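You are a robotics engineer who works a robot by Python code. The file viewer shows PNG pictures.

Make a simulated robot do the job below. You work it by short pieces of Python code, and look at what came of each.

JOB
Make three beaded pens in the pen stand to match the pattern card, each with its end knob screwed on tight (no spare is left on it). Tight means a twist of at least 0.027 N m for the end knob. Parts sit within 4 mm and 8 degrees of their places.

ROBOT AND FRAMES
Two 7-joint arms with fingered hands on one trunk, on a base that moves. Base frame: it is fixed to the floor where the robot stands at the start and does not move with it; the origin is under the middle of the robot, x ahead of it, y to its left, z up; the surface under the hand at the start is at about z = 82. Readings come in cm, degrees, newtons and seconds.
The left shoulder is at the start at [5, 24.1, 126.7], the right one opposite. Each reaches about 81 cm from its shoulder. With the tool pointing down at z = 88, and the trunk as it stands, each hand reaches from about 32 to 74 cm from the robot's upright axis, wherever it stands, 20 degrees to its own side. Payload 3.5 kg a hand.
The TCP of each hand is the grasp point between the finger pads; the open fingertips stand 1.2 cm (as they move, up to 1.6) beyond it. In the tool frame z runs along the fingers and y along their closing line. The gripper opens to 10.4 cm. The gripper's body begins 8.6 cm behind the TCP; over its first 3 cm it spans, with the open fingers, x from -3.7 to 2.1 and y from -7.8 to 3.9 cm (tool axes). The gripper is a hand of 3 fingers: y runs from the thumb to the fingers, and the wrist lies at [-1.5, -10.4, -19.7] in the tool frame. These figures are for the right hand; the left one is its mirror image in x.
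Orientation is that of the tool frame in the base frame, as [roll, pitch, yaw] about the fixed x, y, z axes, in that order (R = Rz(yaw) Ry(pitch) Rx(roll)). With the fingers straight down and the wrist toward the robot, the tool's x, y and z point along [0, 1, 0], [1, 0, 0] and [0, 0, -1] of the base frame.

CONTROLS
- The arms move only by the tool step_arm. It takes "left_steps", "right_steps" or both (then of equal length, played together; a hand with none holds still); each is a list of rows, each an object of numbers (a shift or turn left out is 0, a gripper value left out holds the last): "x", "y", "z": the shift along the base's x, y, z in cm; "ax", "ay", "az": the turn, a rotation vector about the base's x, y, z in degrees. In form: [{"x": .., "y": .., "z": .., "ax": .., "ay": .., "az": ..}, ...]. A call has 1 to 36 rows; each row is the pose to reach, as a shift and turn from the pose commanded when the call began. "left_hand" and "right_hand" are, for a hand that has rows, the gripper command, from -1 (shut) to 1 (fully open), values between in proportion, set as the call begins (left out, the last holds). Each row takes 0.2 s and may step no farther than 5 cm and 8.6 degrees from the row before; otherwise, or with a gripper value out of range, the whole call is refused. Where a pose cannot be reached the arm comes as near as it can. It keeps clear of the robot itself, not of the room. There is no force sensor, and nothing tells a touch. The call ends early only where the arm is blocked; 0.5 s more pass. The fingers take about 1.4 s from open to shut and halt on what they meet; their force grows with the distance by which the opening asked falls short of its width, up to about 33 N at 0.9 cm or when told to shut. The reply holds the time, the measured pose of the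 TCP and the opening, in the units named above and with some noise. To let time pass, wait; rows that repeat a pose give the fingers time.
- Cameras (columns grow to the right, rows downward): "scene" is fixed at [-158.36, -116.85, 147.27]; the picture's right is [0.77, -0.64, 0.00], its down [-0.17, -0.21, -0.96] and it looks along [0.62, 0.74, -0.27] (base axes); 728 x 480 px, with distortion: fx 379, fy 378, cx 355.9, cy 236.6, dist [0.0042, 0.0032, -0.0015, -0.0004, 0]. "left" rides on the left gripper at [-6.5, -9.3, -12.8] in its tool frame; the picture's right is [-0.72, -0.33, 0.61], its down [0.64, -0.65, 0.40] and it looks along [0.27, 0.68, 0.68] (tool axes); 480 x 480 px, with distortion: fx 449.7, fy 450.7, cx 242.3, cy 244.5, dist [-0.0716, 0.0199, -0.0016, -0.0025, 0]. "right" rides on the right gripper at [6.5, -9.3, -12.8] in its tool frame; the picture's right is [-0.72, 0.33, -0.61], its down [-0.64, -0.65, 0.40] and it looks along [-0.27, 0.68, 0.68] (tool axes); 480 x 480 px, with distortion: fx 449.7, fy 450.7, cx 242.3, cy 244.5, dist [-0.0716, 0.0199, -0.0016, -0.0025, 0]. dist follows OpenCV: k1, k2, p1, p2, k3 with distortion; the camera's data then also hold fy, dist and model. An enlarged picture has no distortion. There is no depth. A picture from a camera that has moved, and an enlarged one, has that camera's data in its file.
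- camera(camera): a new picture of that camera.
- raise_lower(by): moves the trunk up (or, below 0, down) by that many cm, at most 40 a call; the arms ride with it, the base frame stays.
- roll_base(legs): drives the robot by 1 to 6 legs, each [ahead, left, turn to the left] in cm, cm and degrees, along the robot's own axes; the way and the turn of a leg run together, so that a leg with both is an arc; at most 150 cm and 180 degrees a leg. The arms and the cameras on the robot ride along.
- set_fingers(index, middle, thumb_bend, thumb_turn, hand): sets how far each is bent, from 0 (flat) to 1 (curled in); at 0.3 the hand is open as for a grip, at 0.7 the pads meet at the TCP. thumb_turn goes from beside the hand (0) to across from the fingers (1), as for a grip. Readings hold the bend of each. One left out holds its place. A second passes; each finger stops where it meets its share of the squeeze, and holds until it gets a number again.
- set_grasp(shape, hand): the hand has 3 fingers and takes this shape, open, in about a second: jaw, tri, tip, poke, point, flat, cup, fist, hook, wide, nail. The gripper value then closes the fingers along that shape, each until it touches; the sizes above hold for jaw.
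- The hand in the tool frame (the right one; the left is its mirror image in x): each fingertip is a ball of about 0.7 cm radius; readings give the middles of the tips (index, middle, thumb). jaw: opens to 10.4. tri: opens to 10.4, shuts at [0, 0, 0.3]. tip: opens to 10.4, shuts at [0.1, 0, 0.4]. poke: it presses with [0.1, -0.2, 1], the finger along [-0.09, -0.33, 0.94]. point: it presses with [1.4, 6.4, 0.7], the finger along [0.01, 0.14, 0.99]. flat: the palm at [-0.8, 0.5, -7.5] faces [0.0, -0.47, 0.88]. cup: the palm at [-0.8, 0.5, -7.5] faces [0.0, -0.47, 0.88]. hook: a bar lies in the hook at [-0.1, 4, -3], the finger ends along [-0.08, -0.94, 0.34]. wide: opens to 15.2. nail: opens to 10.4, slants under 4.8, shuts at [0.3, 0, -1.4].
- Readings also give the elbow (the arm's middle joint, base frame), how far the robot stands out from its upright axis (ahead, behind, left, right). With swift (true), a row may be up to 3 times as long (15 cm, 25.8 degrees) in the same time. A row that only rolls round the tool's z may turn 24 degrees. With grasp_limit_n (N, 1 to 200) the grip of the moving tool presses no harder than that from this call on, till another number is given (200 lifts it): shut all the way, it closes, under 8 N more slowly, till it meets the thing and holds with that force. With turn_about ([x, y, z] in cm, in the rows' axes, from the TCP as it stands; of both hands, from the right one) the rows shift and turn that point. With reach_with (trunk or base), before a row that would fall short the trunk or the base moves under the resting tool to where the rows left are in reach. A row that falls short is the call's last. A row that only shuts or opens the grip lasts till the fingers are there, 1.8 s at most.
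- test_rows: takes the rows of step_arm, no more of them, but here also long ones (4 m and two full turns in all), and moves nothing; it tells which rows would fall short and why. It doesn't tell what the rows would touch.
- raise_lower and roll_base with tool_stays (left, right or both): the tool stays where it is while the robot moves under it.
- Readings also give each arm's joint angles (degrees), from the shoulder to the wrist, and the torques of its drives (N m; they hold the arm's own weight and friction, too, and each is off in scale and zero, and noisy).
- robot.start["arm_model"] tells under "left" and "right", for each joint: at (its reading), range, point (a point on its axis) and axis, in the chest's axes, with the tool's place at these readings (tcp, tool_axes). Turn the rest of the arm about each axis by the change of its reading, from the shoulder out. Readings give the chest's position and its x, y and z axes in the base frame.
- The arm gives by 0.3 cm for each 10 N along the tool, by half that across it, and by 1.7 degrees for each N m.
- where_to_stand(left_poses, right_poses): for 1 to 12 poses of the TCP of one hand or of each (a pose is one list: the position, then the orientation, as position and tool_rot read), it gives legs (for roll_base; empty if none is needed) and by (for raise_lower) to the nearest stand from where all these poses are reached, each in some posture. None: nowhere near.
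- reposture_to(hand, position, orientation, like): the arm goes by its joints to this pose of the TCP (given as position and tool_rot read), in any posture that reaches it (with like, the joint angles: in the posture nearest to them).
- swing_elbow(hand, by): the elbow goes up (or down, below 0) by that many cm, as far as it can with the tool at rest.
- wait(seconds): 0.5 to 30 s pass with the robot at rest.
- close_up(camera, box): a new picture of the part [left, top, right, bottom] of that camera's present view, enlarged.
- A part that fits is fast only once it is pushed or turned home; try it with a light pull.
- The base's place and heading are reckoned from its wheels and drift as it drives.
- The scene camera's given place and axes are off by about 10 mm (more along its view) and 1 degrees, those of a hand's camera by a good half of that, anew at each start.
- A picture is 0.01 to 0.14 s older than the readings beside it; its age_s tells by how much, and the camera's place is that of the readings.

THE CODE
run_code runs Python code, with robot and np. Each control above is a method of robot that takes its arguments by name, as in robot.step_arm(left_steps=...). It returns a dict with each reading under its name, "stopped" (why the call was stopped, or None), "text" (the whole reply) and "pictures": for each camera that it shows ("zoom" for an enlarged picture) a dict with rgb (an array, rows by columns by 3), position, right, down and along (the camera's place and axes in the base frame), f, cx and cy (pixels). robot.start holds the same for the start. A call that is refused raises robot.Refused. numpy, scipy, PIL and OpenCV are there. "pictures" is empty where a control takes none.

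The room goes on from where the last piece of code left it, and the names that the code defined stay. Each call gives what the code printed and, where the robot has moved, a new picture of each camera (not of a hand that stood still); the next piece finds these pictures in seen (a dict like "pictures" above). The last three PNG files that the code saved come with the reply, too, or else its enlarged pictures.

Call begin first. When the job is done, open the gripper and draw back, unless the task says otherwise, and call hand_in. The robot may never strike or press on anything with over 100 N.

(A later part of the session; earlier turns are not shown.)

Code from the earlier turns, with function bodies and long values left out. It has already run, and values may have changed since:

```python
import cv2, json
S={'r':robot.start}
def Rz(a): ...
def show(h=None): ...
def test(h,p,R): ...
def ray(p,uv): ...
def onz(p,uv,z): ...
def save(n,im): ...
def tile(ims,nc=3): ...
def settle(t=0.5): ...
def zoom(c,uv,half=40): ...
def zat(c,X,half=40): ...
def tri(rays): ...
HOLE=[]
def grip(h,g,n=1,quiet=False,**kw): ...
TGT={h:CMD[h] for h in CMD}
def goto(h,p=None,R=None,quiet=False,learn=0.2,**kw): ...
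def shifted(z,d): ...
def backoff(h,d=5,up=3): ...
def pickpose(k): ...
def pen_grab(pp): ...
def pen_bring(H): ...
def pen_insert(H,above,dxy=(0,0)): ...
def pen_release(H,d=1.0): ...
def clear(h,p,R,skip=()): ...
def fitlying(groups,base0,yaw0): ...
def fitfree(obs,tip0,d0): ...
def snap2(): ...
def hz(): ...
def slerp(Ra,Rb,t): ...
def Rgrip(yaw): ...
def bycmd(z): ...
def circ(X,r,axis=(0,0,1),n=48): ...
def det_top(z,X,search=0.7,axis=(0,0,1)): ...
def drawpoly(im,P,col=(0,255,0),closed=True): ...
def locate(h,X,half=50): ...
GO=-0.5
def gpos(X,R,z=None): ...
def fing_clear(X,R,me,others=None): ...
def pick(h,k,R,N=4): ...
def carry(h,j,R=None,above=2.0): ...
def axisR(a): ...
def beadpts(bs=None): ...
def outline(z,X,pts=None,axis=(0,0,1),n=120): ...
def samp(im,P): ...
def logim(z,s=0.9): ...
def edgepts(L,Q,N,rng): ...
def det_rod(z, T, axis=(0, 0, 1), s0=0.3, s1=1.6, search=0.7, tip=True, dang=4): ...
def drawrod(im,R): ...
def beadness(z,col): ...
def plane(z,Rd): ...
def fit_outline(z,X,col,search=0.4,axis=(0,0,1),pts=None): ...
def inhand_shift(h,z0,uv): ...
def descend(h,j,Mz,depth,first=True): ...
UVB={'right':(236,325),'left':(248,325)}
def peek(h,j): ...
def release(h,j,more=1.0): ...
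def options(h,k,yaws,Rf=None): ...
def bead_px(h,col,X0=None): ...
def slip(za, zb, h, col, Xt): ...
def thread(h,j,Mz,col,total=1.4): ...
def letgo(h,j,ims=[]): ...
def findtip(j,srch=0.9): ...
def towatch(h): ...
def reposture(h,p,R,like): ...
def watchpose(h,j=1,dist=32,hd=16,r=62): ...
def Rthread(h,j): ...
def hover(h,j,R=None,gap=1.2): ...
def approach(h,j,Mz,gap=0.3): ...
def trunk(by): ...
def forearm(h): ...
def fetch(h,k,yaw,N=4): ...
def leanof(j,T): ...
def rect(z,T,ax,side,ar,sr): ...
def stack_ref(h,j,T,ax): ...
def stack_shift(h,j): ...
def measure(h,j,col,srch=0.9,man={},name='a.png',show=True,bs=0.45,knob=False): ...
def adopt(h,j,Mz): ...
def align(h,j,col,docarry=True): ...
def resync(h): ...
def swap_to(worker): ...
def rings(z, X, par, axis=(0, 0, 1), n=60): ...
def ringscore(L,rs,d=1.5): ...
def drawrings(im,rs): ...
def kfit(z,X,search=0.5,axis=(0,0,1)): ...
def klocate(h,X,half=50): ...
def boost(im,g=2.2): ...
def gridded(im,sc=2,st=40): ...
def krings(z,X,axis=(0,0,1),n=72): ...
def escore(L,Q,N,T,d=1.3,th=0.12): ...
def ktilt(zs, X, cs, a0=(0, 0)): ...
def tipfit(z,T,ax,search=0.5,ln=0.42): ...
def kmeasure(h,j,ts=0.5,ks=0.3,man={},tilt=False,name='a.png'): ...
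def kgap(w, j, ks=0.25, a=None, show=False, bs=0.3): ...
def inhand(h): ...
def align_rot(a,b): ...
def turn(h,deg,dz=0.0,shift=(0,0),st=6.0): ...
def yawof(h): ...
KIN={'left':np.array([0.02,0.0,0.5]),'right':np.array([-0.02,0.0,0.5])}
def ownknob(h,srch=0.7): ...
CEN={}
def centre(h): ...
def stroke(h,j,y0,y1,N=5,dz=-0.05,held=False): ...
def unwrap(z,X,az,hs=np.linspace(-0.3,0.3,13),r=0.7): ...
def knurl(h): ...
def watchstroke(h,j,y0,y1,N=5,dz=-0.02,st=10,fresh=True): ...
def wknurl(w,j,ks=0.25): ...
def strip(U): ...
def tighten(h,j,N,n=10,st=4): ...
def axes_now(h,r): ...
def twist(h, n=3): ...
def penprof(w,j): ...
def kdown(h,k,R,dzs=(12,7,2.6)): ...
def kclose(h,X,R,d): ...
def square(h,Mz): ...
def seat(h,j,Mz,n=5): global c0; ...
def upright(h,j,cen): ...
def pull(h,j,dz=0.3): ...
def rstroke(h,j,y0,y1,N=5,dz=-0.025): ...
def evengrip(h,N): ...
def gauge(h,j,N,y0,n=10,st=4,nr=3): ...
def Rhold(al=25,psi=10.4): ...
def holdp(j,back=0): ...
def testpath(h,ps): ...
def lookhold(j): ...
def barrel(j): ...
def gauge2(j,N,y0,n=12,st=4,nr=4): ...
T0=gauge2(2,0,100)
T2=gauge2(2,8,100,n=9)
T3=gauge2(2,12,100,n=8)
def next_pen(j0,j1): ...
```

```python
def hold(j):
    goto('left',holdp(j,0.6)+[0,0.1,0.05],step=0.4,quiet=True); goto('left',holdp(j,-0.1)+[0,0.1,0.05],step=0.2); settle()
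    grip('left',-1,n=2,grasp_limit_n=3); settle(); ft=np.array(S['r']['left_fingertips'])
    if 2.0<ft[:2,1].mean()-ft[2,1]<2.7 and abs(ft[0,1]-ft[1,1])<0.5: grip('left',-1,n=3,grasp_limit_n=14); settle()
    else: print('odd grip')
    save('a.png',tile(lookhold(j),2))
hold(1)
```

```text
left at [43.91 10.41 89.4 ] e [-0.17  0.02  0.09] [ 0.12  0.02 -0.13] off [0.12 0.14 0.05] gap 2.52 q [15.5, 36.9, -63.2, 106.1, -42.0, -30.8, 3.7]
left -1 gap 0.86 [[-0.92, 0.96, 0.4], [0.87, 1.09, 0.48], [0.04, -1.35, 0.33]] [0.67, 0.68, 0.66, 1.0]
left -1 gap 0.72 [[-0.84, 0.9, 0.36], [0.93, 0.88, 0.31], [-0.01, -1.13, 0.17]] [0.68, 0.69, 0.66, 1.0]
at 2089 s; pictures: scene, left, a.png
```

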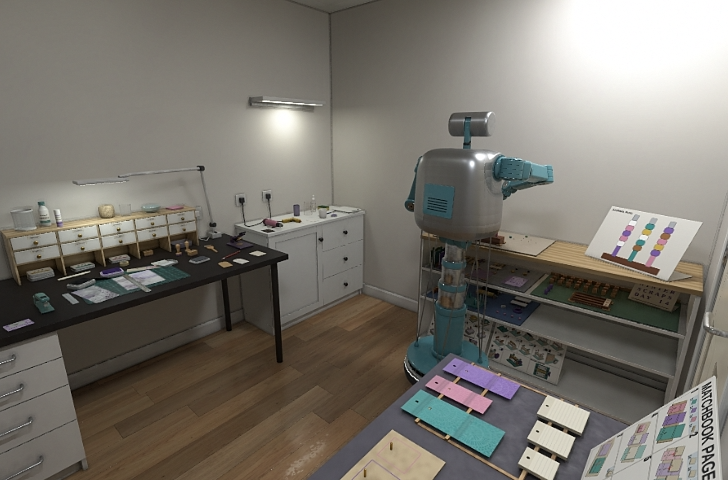

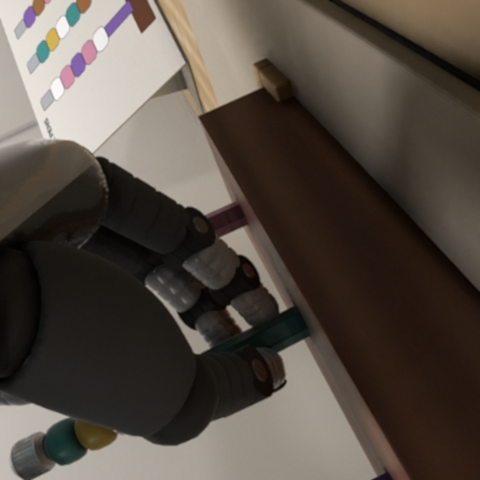

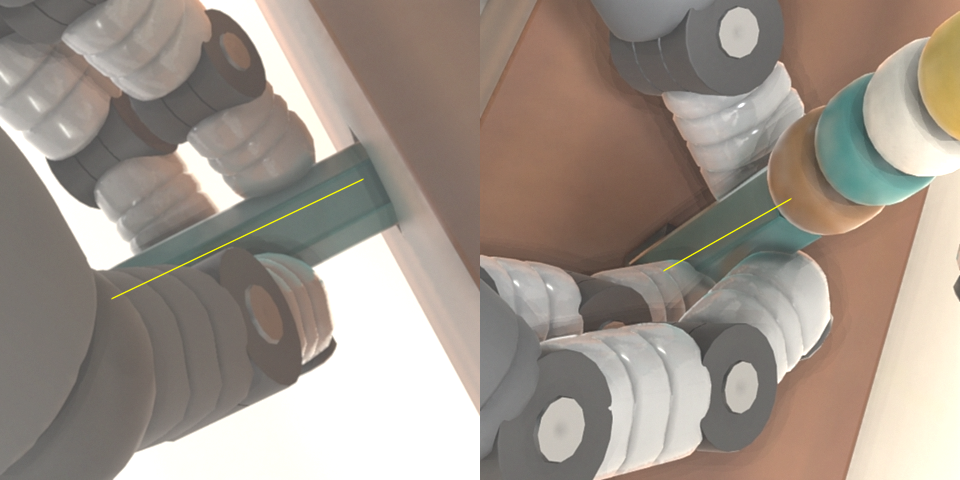

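```python
centre('right')
T0=gauge2(1,0,100)
T1=gauge2(1,11,100)
print('baseline mean',T0.mean(),'twist, mN m',np.round((T1-T0.mean())*1000))
```

```text
off [0.16 0.56]  off [0.06 0.1 ]0 [-13.  -1.  -4.  35.  12.  15.  -8. -13.   6.  25. -28. -31. -19.]
  off [0.12 0.18]  off [0.06 0.04]
tips [ 0.88  0.99 -1.25] tips [ 0.57  1.04 -1.17] [ 0.91  0.9  -1.19]
11 [  9.   9.  37.  19.  37.  34.  43.   5.  -6. -20.  30.  43.  28.]
baseline mean -0.0019187430414200279 twist, mN m [ 11.  11.  39.  21.  39.  36.  45.   7.  -4. -18.  32.  45.  30.]
at 2184 s; pictures: scene, right, a.png, b.png
```

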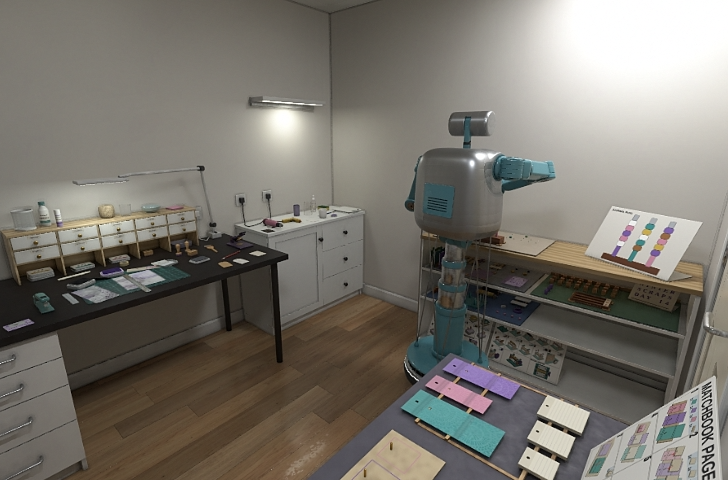

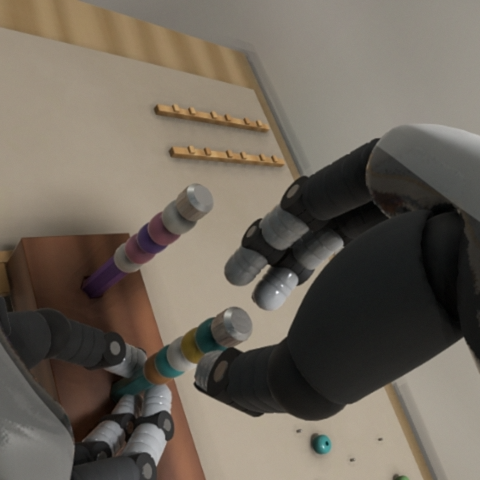

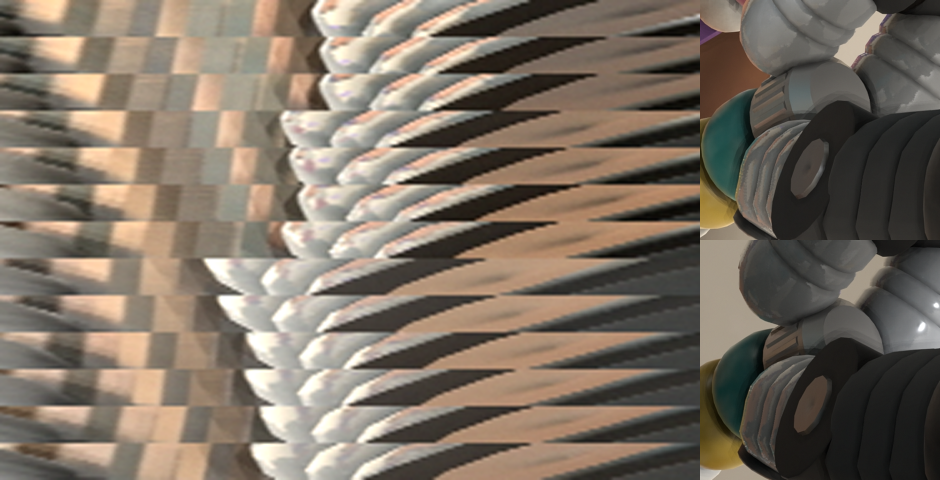

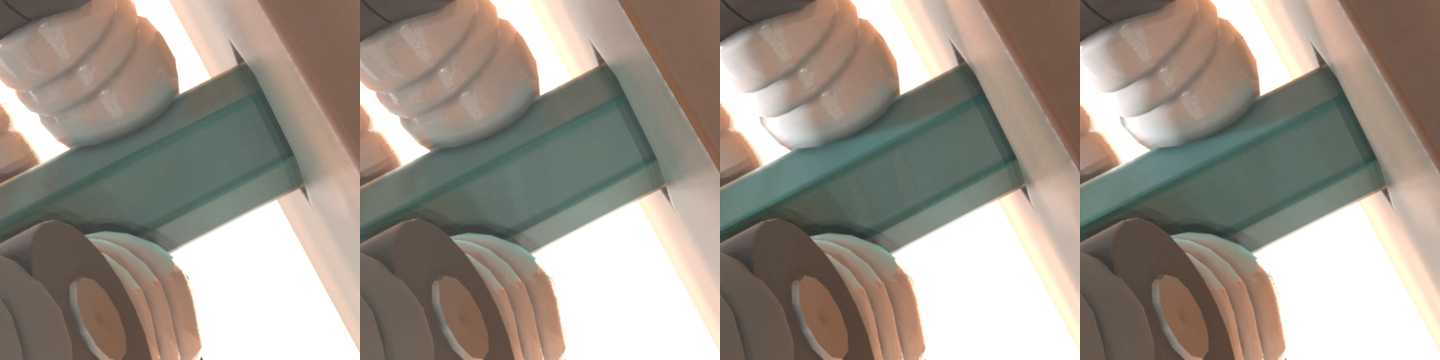

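```python
grip('left',-1,n=3,grasp_limit_n=20); settle()
T2=gauge2(1,18,100,n=10,nr=5)
print('twist, mN m',np.round((T2-T0.mean())*1000))
```

```text
left -1 gap 0.47 [[-0.99, 0.82, 0.39], [0.73, 0.9, 0.35], [0.06, -1.13, 0.3]] [0.68, 0.69, 0.67, 1.0]
  off [ 0.14 -0.09]  off [ 0.06 -0.01]
tips [ 0.81  0.81 -1.34] tips [ 0.87 -0.01 -0.78] [ 0.82  0.68 -1.27]
18 [ -7.  11.  18.  22.  16.  34.  31.  22. -11.  24.   0.]
twist, mN m [-5. 12. 20. 24. 18. 36. 33. 24. -9. 25.  2.]
at 2237 s; pictures: scene, right, a.png, b.png
```

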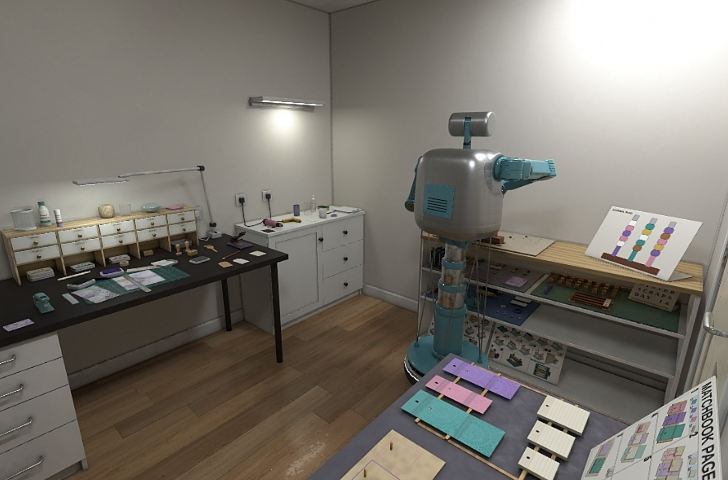

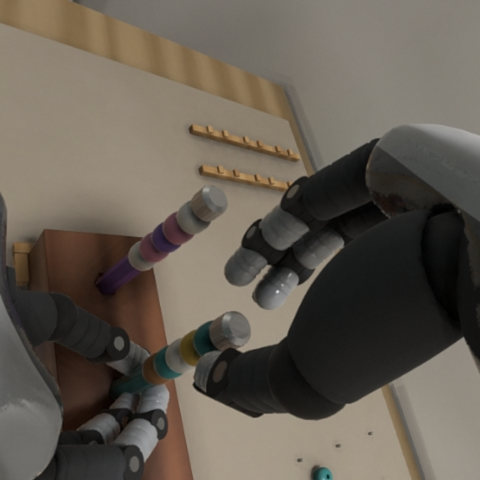

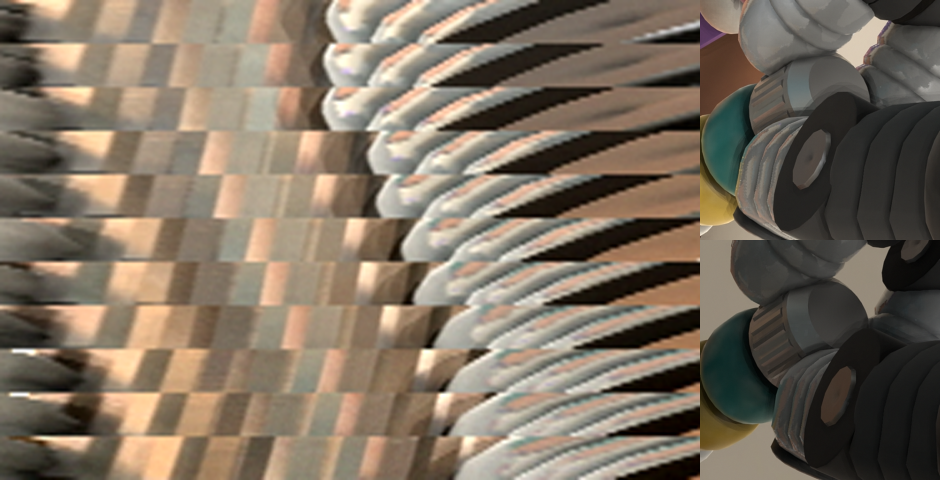

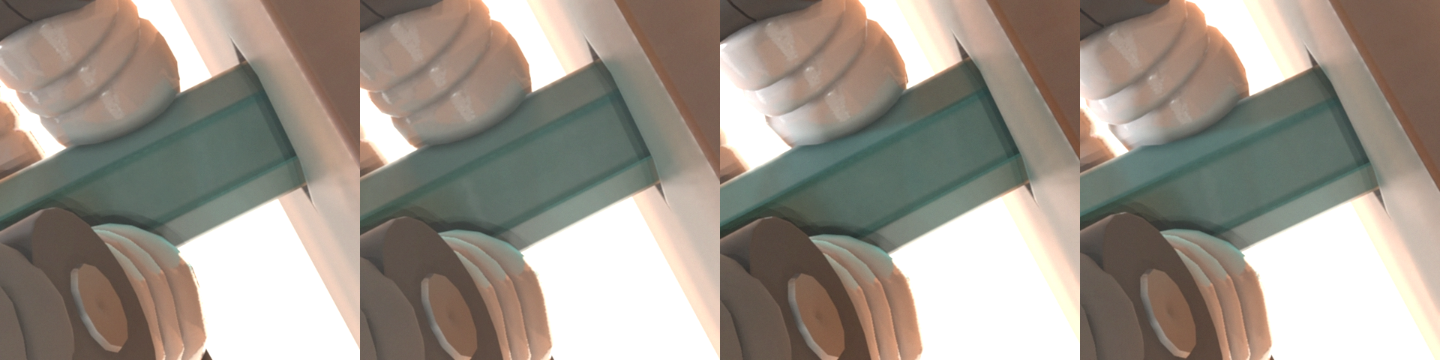

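```python
grip('left',-1,n=2,grasp_limit_n=15,quiet=True); settle()
def knobabs(j):
    # the knob's knurl in the room's own azimuth, from the right camera with the hand open at yaw 100
    h='right'; turn(h,100-yawof(h),st=8); z=zoom(h,UVB[h],50); q=bycmd(z); p,R=TGT[h]; X=p+R@KIN[h]; c,s,rs,_=kfit(q,X,0.7); X=onz(q,c,X[2])
    v=q['position']-X; az=np.degrees(np.arctan2(v[1],v[0]))+np.arange(-70,70,0.5); return unwrap(q,X,az)
def gauge3(j,N,y0,n=10,st=3,nr=12,h='right'):
    turn(h,y0+6-yawof(h),st=8); turn(h,-6,st=3)
    if N: evengrip(h,N)
    T=[];U=[];F=[]
    for i in range(n+1):
        if i: turn(h,-st,0,st=4)
        t=[];f=[]
        for k in range(nr): t.append(twist(h,1)); f.append(S['r'][h+'_fingertips'])
        T.append(t); F.append(np.mean(f,0))
        if N:
            u,im,x=knurl(h); U.append(u)
            if np.linalg.norm(x[:2]-KIN[h][:2])>0.5: print('knob off',x); break
    if N: grip(h,-0.4,quiet=True); settle()
    return np.array(T),U,np.array(F)
k0=knobabs(1); b0=barrel(1)
Tb,_,_=gauge3(1,0,100,nr=6); print('base',np.round(Tb.mean(1)*1000),Tb.mean(),Tb.std())
T,U,F=gauge3(1,10,100)
print('\ntwist',np.round((T.mean(1)-Tb.mean())*1000)); print('in time',np.round((T[2:].mean(0)-Tb.mean())*1000)); print(F[:,:,:2].reshape(len(F),-1))
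k1=knobabs(1); b1=barrel(1)
save('a.png',np.vstack([strip(U),strip([k0,k1])])); save('b.png',tile([boost(b0,1.8),boost(b1,1.8)],2))
```

```text
base [  4.  10. -14.  -6. -26.   8. -23.   3.  13. -19.  10.] -0.0036878032400969522 0.032598967762575336
  off [ 0.14 -0.21]  off [ 0.11 -0.05]
tips [ 0.74  0.85 -1.36]
twist [-28.  35.  15.  45.  49.  30. -15. -16.  -2.  27.  19.]
in time [23. 18. 35. 36.  2. -6. 12. 26.  4. 18. 12. 21.]
[[ 0.99  0.86 -0.9   0.57  0.04 -1.26]
 [ 1.02  0.75 -0.88  0.6  -0.03 -1.15]
 [ 1.    0.88 -0.86  0.73 -0.09 -1.09]
 [ 0.96  0.83 -0.84  0.69 -0.02 -1.25]
 [ 0.93  0.77 -0.87  0.68 -0.02 -1.25]
 [ 0.89  0.75 -0.9   0.75  0.01 -1.19]
 [ 0.8   0.76 -0.92  0.78 -0.07 -1.15]
 [ 0.8   0.76 -0.92  0.78 -0.07 -1.15]
 [ 0.96  0.7  -0.92  0.78 -0.06 -1.15]
 [ 0.99  0.69 -0.92  0.88 -0.05 -1.16]
 [ 0.88  0.7  -0.93  0.81 -0.05 -1.27]]
at 2376 s; pictures: scene, right, a.png, b.png
```

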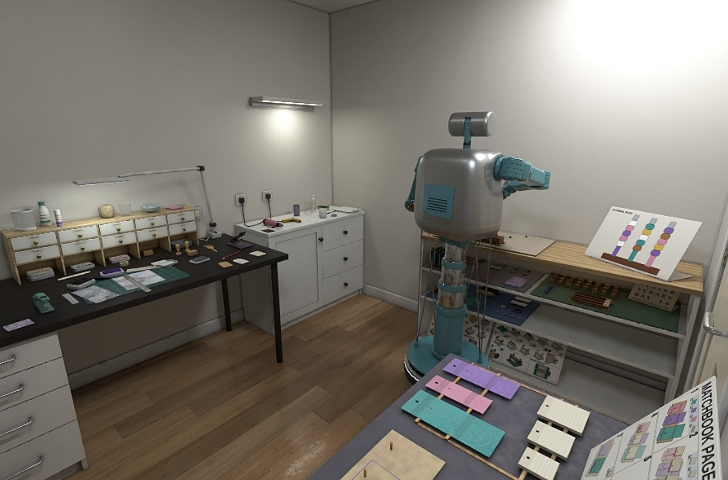

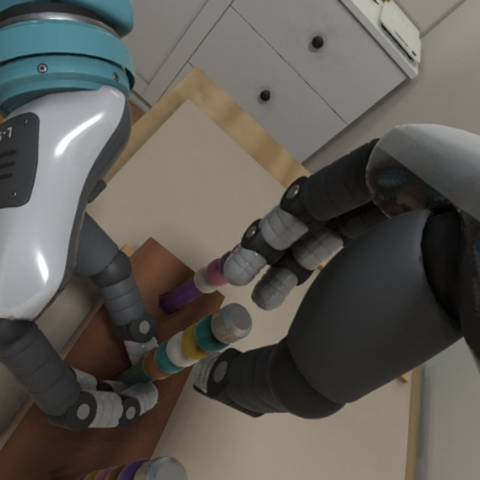

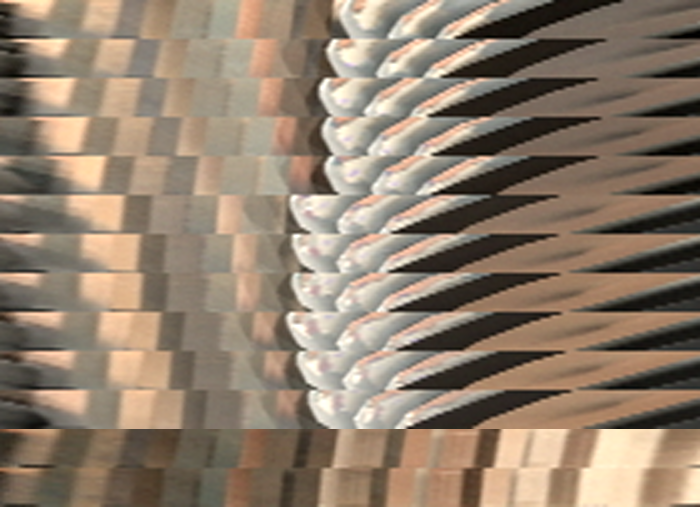

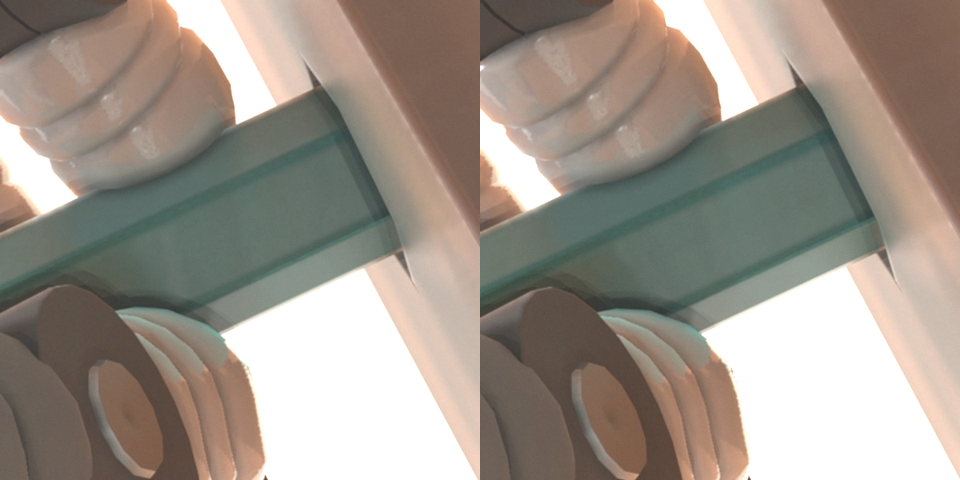

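```python
def brisk(j,N=10,y0s=(110,100,90),deg=60):
    h='right'; K=[knobabs(j)]; Bi=[barrel(j)]
    for y0 in y0s:
        turn(h,y0-yawof(h),st=8); evengrip(h,N); turn(h,-deg,0,st=6); print(' ->',np.array(S['r'][h+'_fingertips'])[:,1])
        grip(h,-0.4,quiet=True); settle(); K.append(knobabs(j)); Bi.append(barrel(j))
    save('a.png',cv2.resize(strip(K),(1120,400))); save('b.png',tile([cv2.resize(boost(b,1.8),(360,360)) for b in Bi],4))
brisk(1)
```

```text
off [-0.07  0.  ]
tips [ 0.78  1.07 -1.22]
tips [ 1.16  0.8  -1.26]
tips [ 0.86  0.88 -1.36] -> [ 0.21  1.15 -1.04]
Traceback (most recent call last):
  File "code189", line 7, in <module>
    brisk(1)
    ~~~~~^^^
  File "code189", line 4, in brisk
    turn(h,y0-yawof(h),st=8); evengrip(h,N); turn(h,-deg,0,st=6); print(' ->',np.array(S['r'][h+'_fingertips'])[:,1])
    ~~~~^^^^^^^^^^^^^^^^^^^^
  File "code137", line 8, in turn
    try: path(h,ps,quiet=True)
         ~~~~^^^^^^^^^^^^^^^^^
  File "code4", line 39, in path
    return r
           ^
UnboundLocalError: cannot access local variable 'r' where it is not associated with a value
at 2400 s; pictures: scene, 5003_zoom.png, 5027_zoom.png, 5028_zoom.png
```

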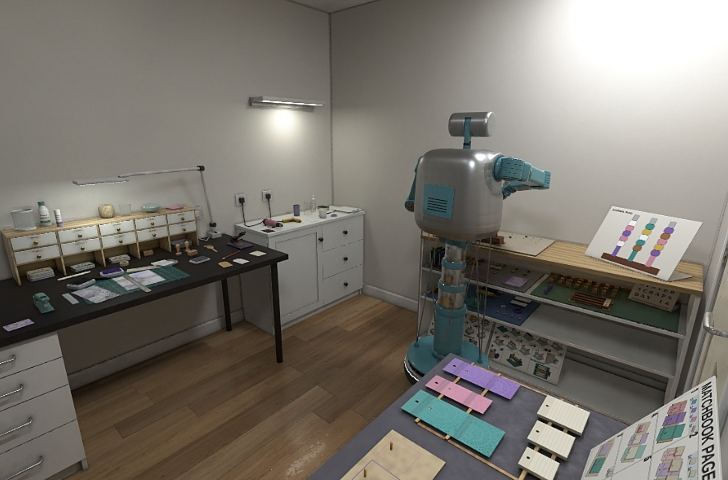

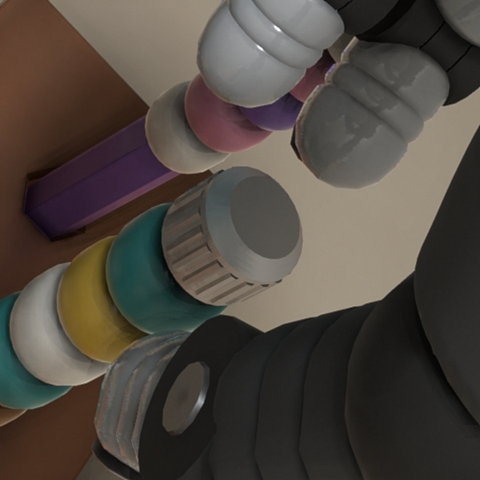

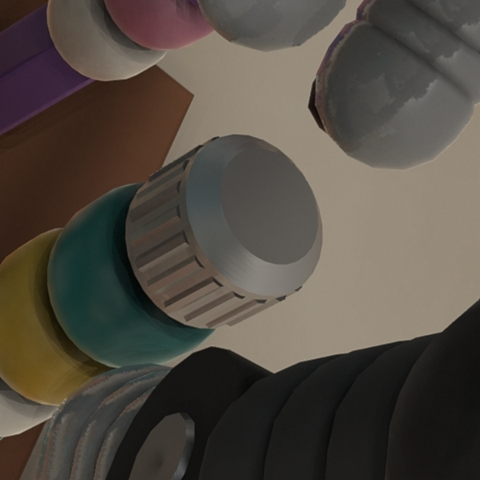

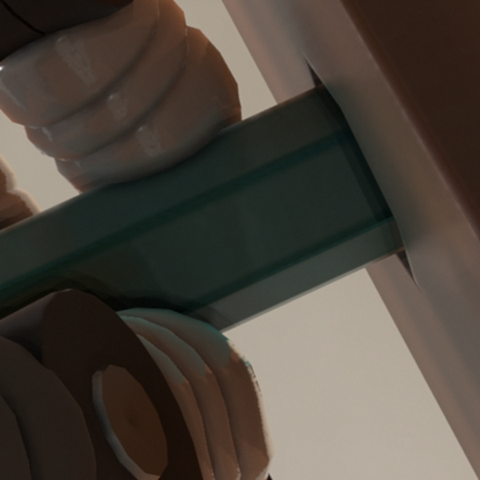

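```python
_turn=turn
def turn(h,deg,*a,**k):
    if abs(deg)>0.05: _turn(h,deg,*a,**k)
k2=knobabs(1)
brisk(1,y0s=(97,88),deg=45)
k3=knobabs(1)
save('c.png',cv2.resize(strip([k0,k1,k2,k3]),(1120,400)))
```

```text
off [-0.   -0.03]
tips [ 0.98  0.97 -1.31] -> [ 0.98  0.54 -0.97]
  off [-0.06 -0.04]
tips [ 0.85  0.8  -1.29] -> [ 0.95  0.75 -1.23]
at 2424 s; pictures: scene, right, a.png, b.png, c.png
```

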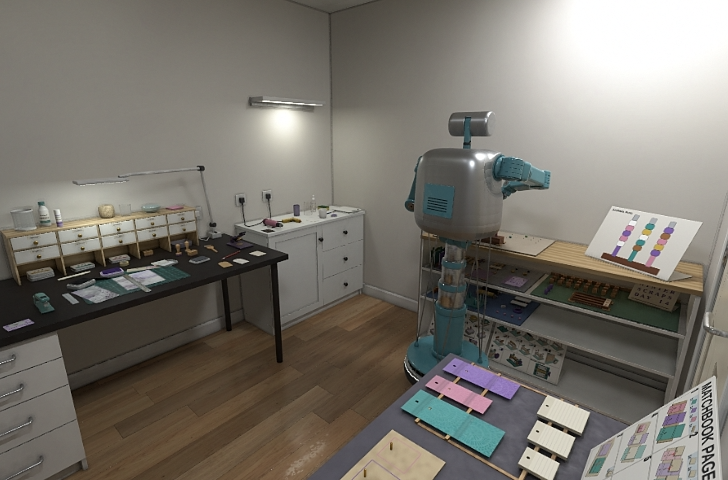

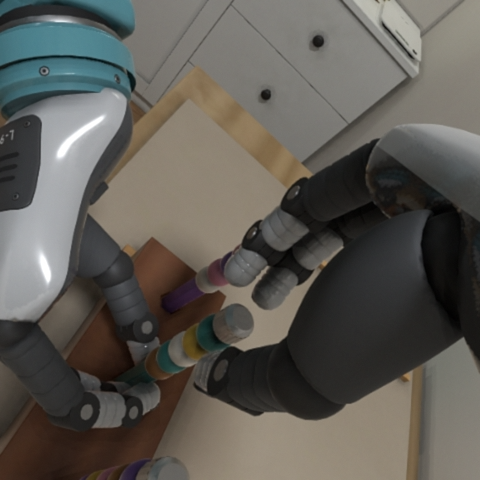

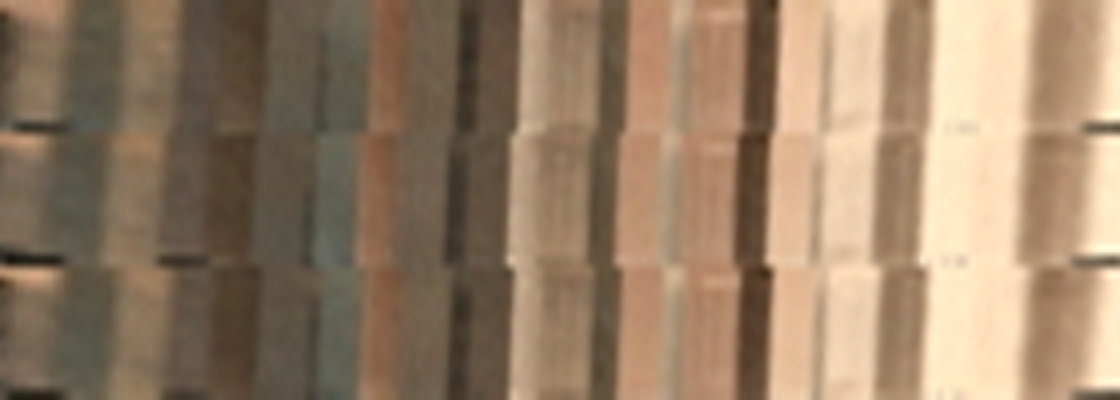

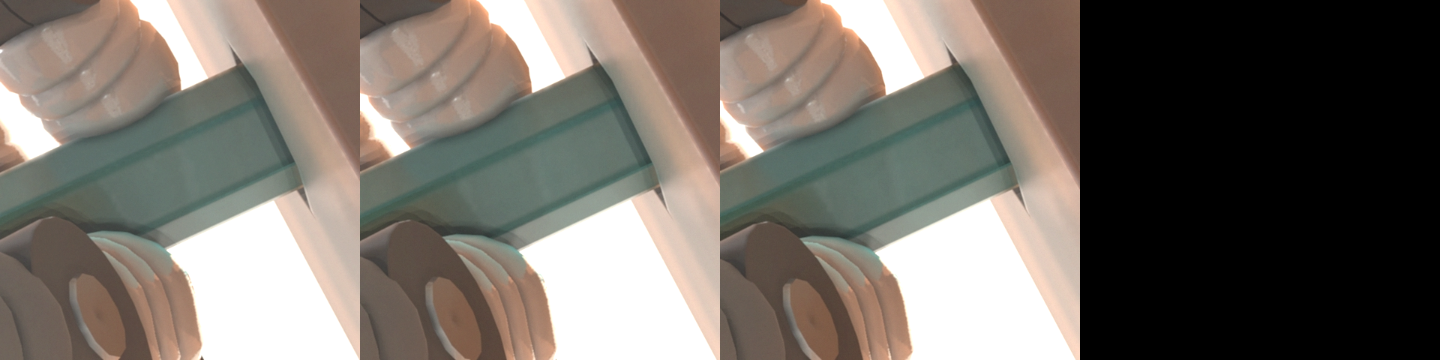

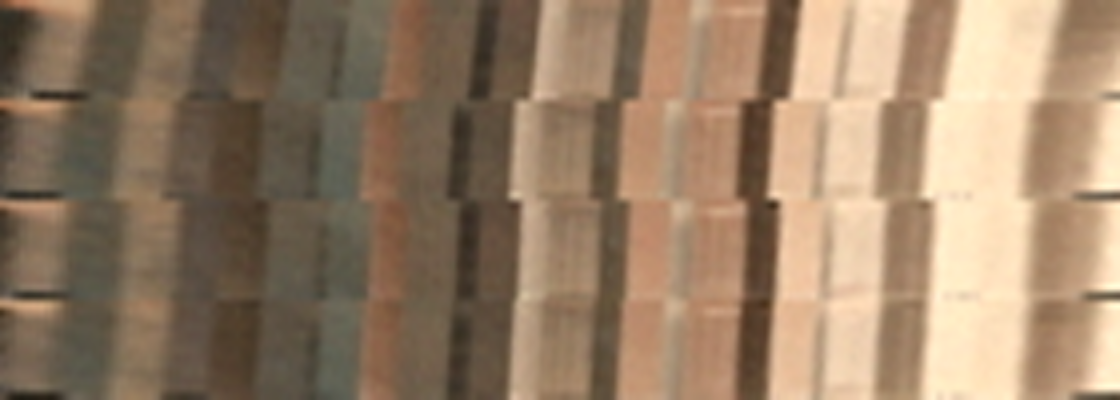

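```python
p,R=TGT['right']; print(test('right',np.r_[CEN[0],98.6],Rz(45-yawof('right'))@R))
CEN[0]=np.array([43.15,16.68])
next_pen(1,0); show()
```

```text
every row is in reach
right fingertips at the last pose, as now bent (base frame): [[44.0, 18.8, 98.3], [45.3, 17.7, 98.3], [41.3, 15.0, 98.3]]
knob [43.41 16.42 98.05] 0.52
left [41.08, 16.35, 90.19] [180.0, -64.9, 10.4] gap 2.59 q [8.1, 48.0, -58.2, 113.4, -48.4, -27.4, 11.7]
right [43.37, 16.5, 98.45] [178.0, -1.0, -179.9] gap 2.87 q [76.2, -3.5, -92.5, 63.3, 95.1, -46.1, -30.5]
at 2439 s; pictures: scene, right, left, a.png
```

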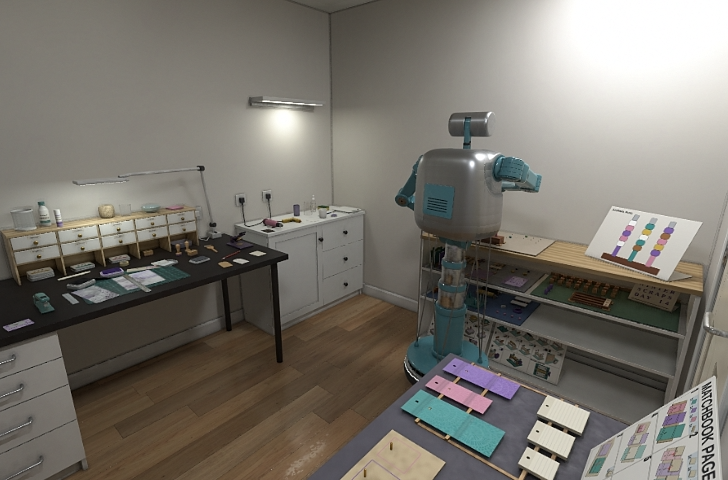

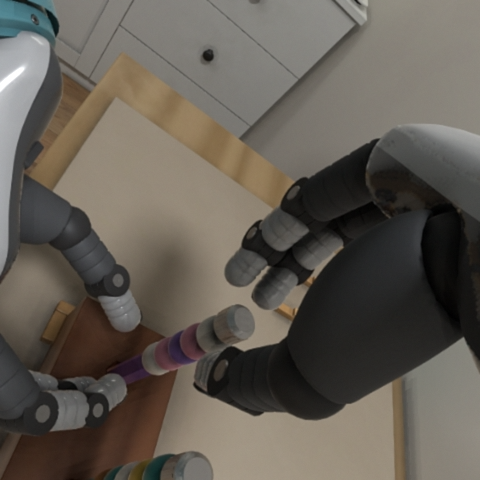

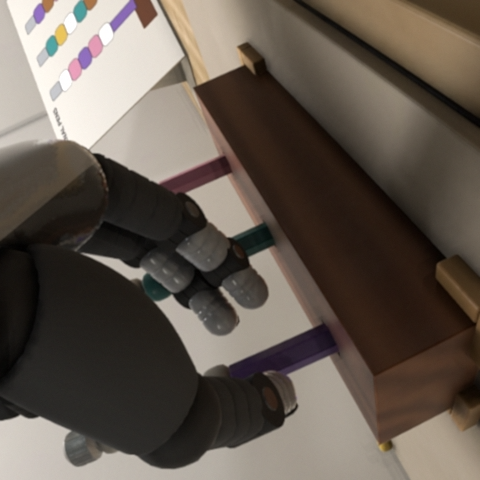

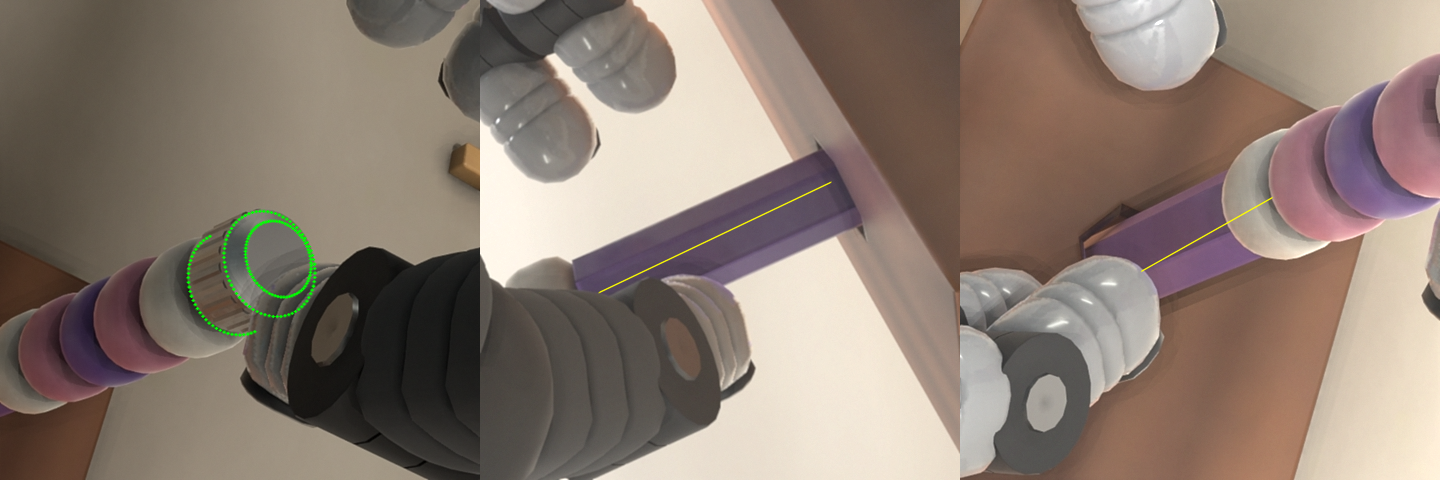

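```python
hold(0)
ft=np.array(S['r']['left_fingertips']); assert 1.8<ft[:2,1].mean()-ft[2,1]<2.4
centre('right')
brisk(0,y0s=(105,96,87),deg=45)
```

```text
left at [42.91 16.72 89.19] e [-0.02 -0.02 -0.12] [-0.02  0.1  -0.  ] off [0.13 0.17 0.03] gap 2.59 q [9.8, 46.3, -57.3, 109.0, -48.5, -24.3, 12.8]
left -1 gap 0.7 [[-0.91, 0.86, 0.47], [0.93, 0.94, 0.4], [0.06, -1.41, 0.31]] [0.67, 0.68, 0.65, 1.0]
left -1 gap 0.44 [[-0.89, 0.79, 0.49], [0.9, 0.91, 0.31], [-0.05, -1.22, 0.33]] [0.67, 0.69, 0.67, 1.0]
  off [0.07 0.14]  off [0.09 0.12]  off [0.02 0.18]  off [0.04 0.05]
tips [ 0.79  0.96 -1.17] -> [ 0.46  1.02 -1.  ]
  off [0.05 0.1 ]
tips [ 1.19  0.45 -1.11]
tips [ 0.76  1.15 -1.32]
tips [ 1.04  0.87 -1.23] -> [ 0.79  0.96 -0.96]
  off [ 0.05 -0.09]
tips [ 0.89  0.82 -1.22] -> [ 0.66  0.72 -1.19]
at 2496 s; pictures: scene, right, left, a.png, b.png
```

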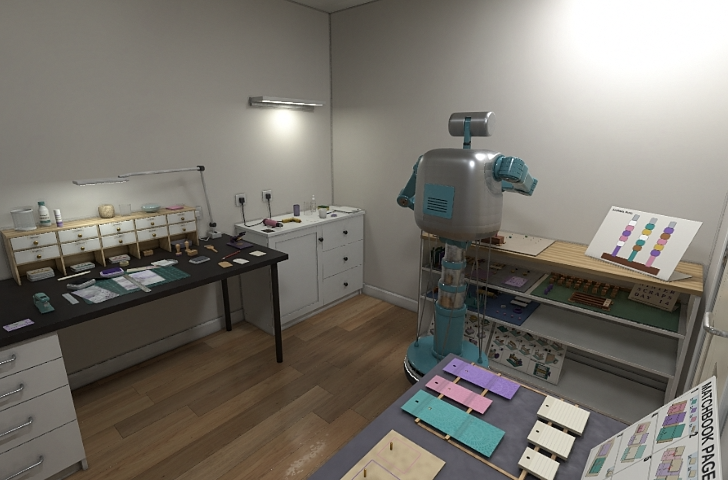

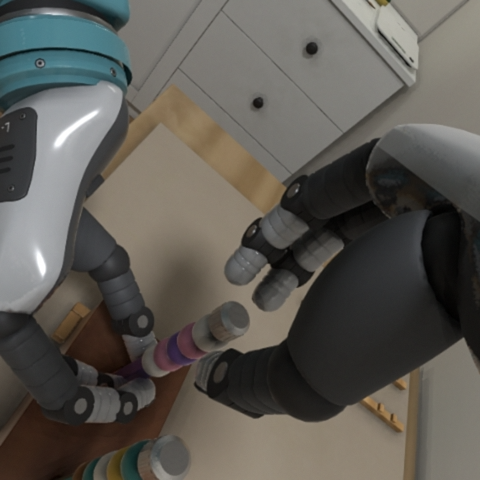

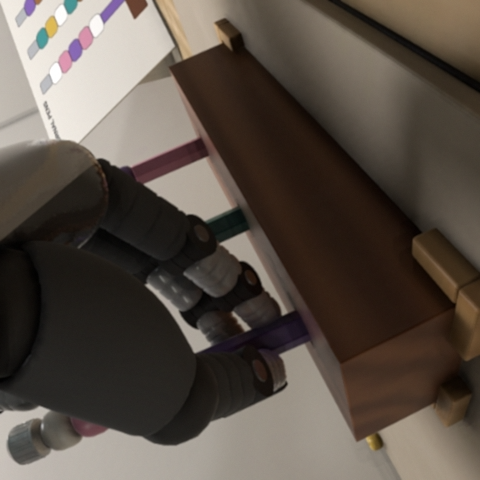

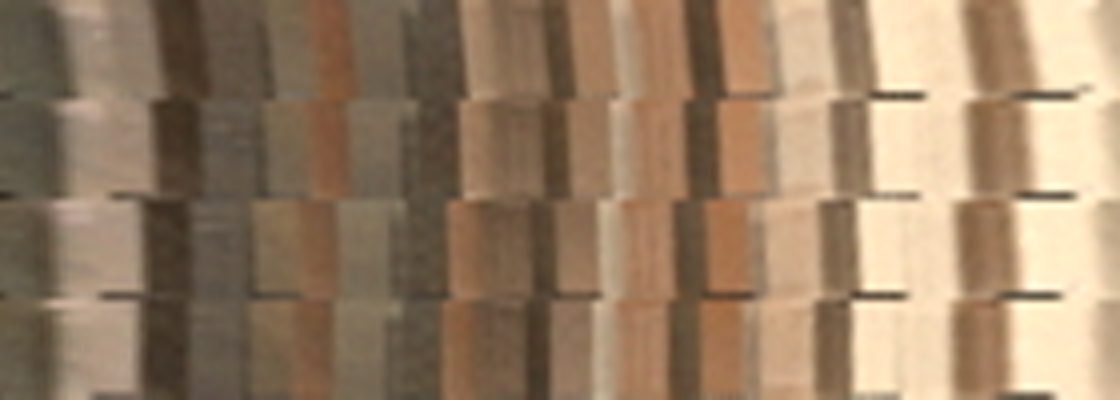

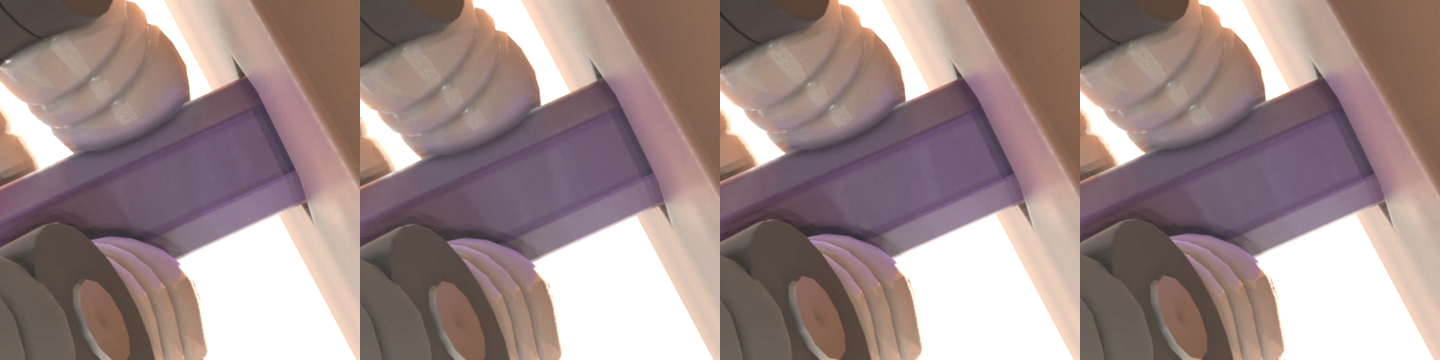

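```python
grip('left',GO,quiet=True); settle()
goto('left',holdp(0,2.5),step=0.6,quiet=True); goto('left',holdp(0,8),step=1.5,quiet=True)
goto('right',TGT['right'][0]+[0,0,5],step=1,quiet=True)
goto('right',[46,-8,106],Rgrip(45),quiet=True)
p,R,cp,d=watchpose('right')
print(testpath('right',[(np.array([42,-11,105.]),R),(p+[0,-3,1],R)]))
goto('right',[42,-11,105],R,quiet=True); goto('right',p+[0,-3,1],quiet=True); grip('right',-0.9,quiet=True)
goto('left',[33,26,97],quiet=True); settle(); show()
z=zat('right',np.r_[HOLE[1][:2],93],125)
save('a.png',cv2.resize(z['rgb'],(900,900),interpolation=cv2.INTER_CUBIC))
```

```text
(8, 'every row is in reach\nright fingertips at the last pose, as now bent (base frame): [[39.7, -6.8, 100.4], [39.9, -7.7, 98.8], [35.4, -8.6, 99.6]]')
left [33.0, 25.81, 97.14] [-180.0, -64.9, 10.3] gap 2.47 q [-13.2, 77.7, -47.6, 133.1, -70.5, -33.6, 41.0]
right [38.38, -7.84, 99.47] [179.5, -61.8, 106.2] gap 0.52 q [40.2, 57.4, -73.3, 110.0, 117.1, -11.4, 4.8]
at 2510 s; pictures: scene, right, left, a.png
```

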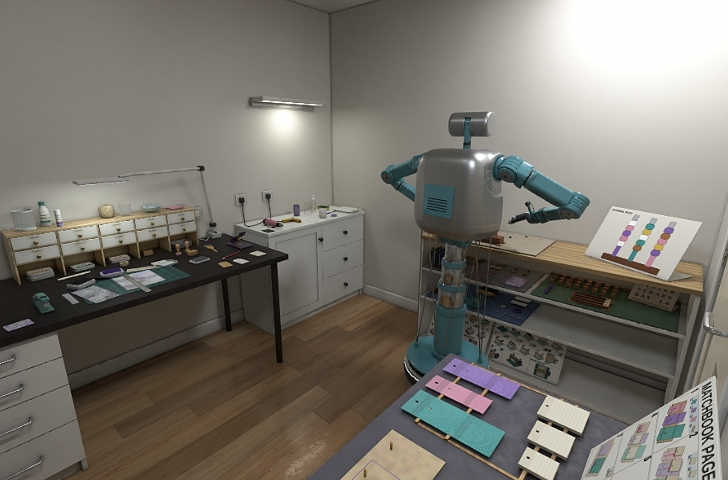

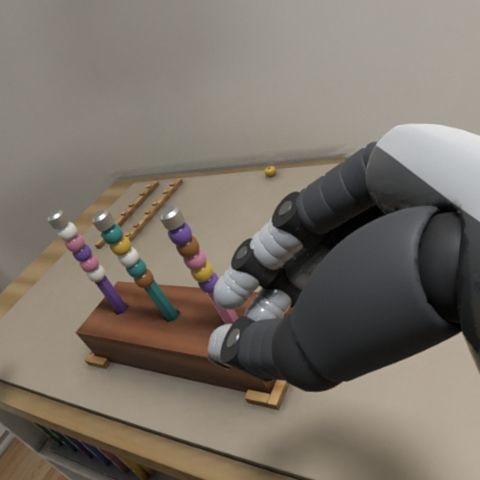

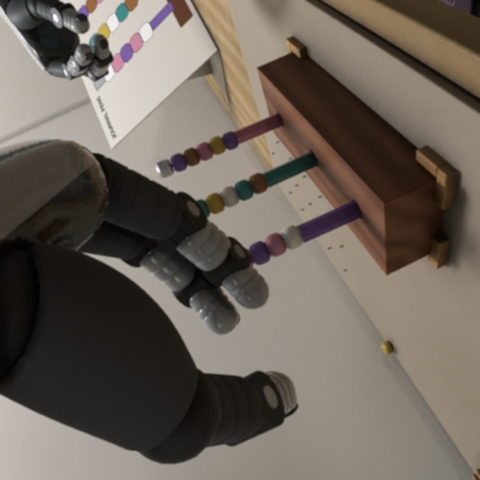

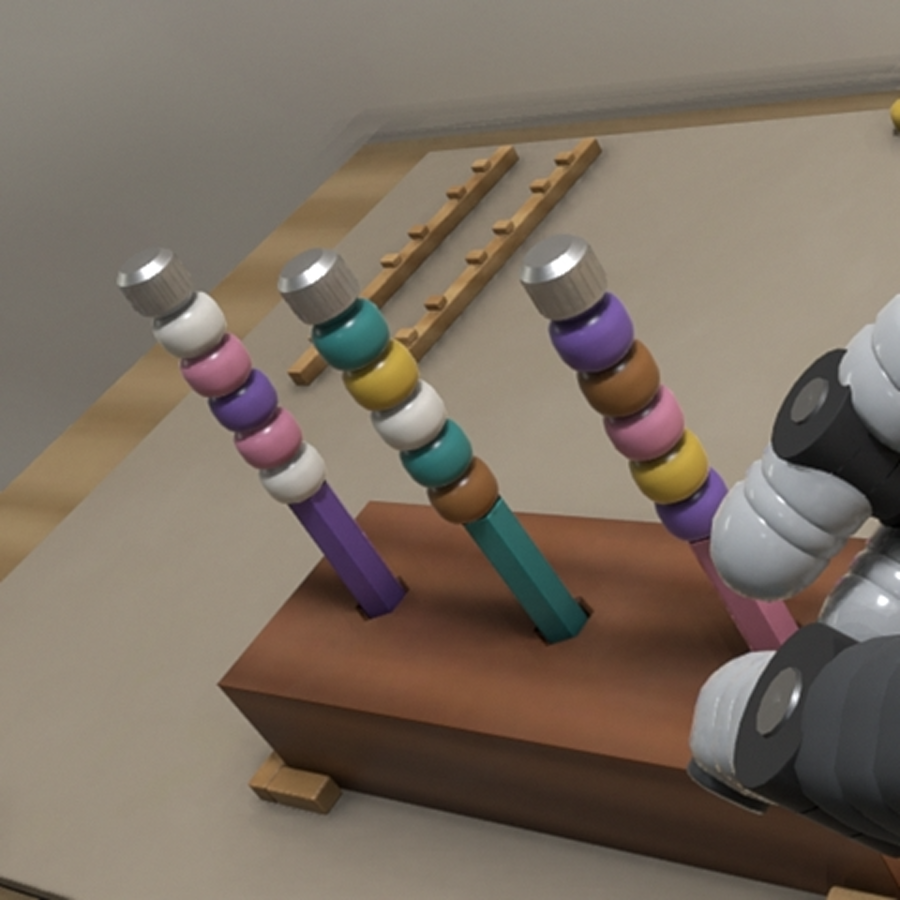

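```python
goto('left',[33,29,104],quiet=True); settle()
card=robot.close_up(camera='scene',box=[580,190,710,290])['pictures']['zoom']['rgb']
ims=[]
for j in range(3):
    X=np.r_[CEN[j],98.0]; rs_=[]
    for c in ('right','left'):
        z=zat(c,X-[0,0,0.4],26); uv,s,rs,_=kfit(z,X,1.1); rs_.append(ray(z,uv)); ims.append(cv2.resize(drawrings(z['rgb'],rs),(240,240)))
    P,e=tri(rs_); print(j,P,np.round(e,2),'lean deg',np.degrees(np.linalg.norm(P[:2]-CEN[j])/15).round(1))
save('a.png',tile(ims,6)); save('b.png',card)
z=zat('left',np.r_[HOLE[1][:2],93],130); save('c.png',cv2.resize(z['rgb'],(720,720),interpolation=cv2.INTER_CUBIC))
```

```text
0 [43.13 16.44 98.04] [0.01 0.01] lean deg 0.9
1 [43.8  10.56 98.04] [0.01 0.01] lean deg 2.1
2 [45.03  3.87 98.08] [0.01 0.01] lean deg 1.8
at 2511 s; pictures: scene, left, a.png, b.png, c.png
```

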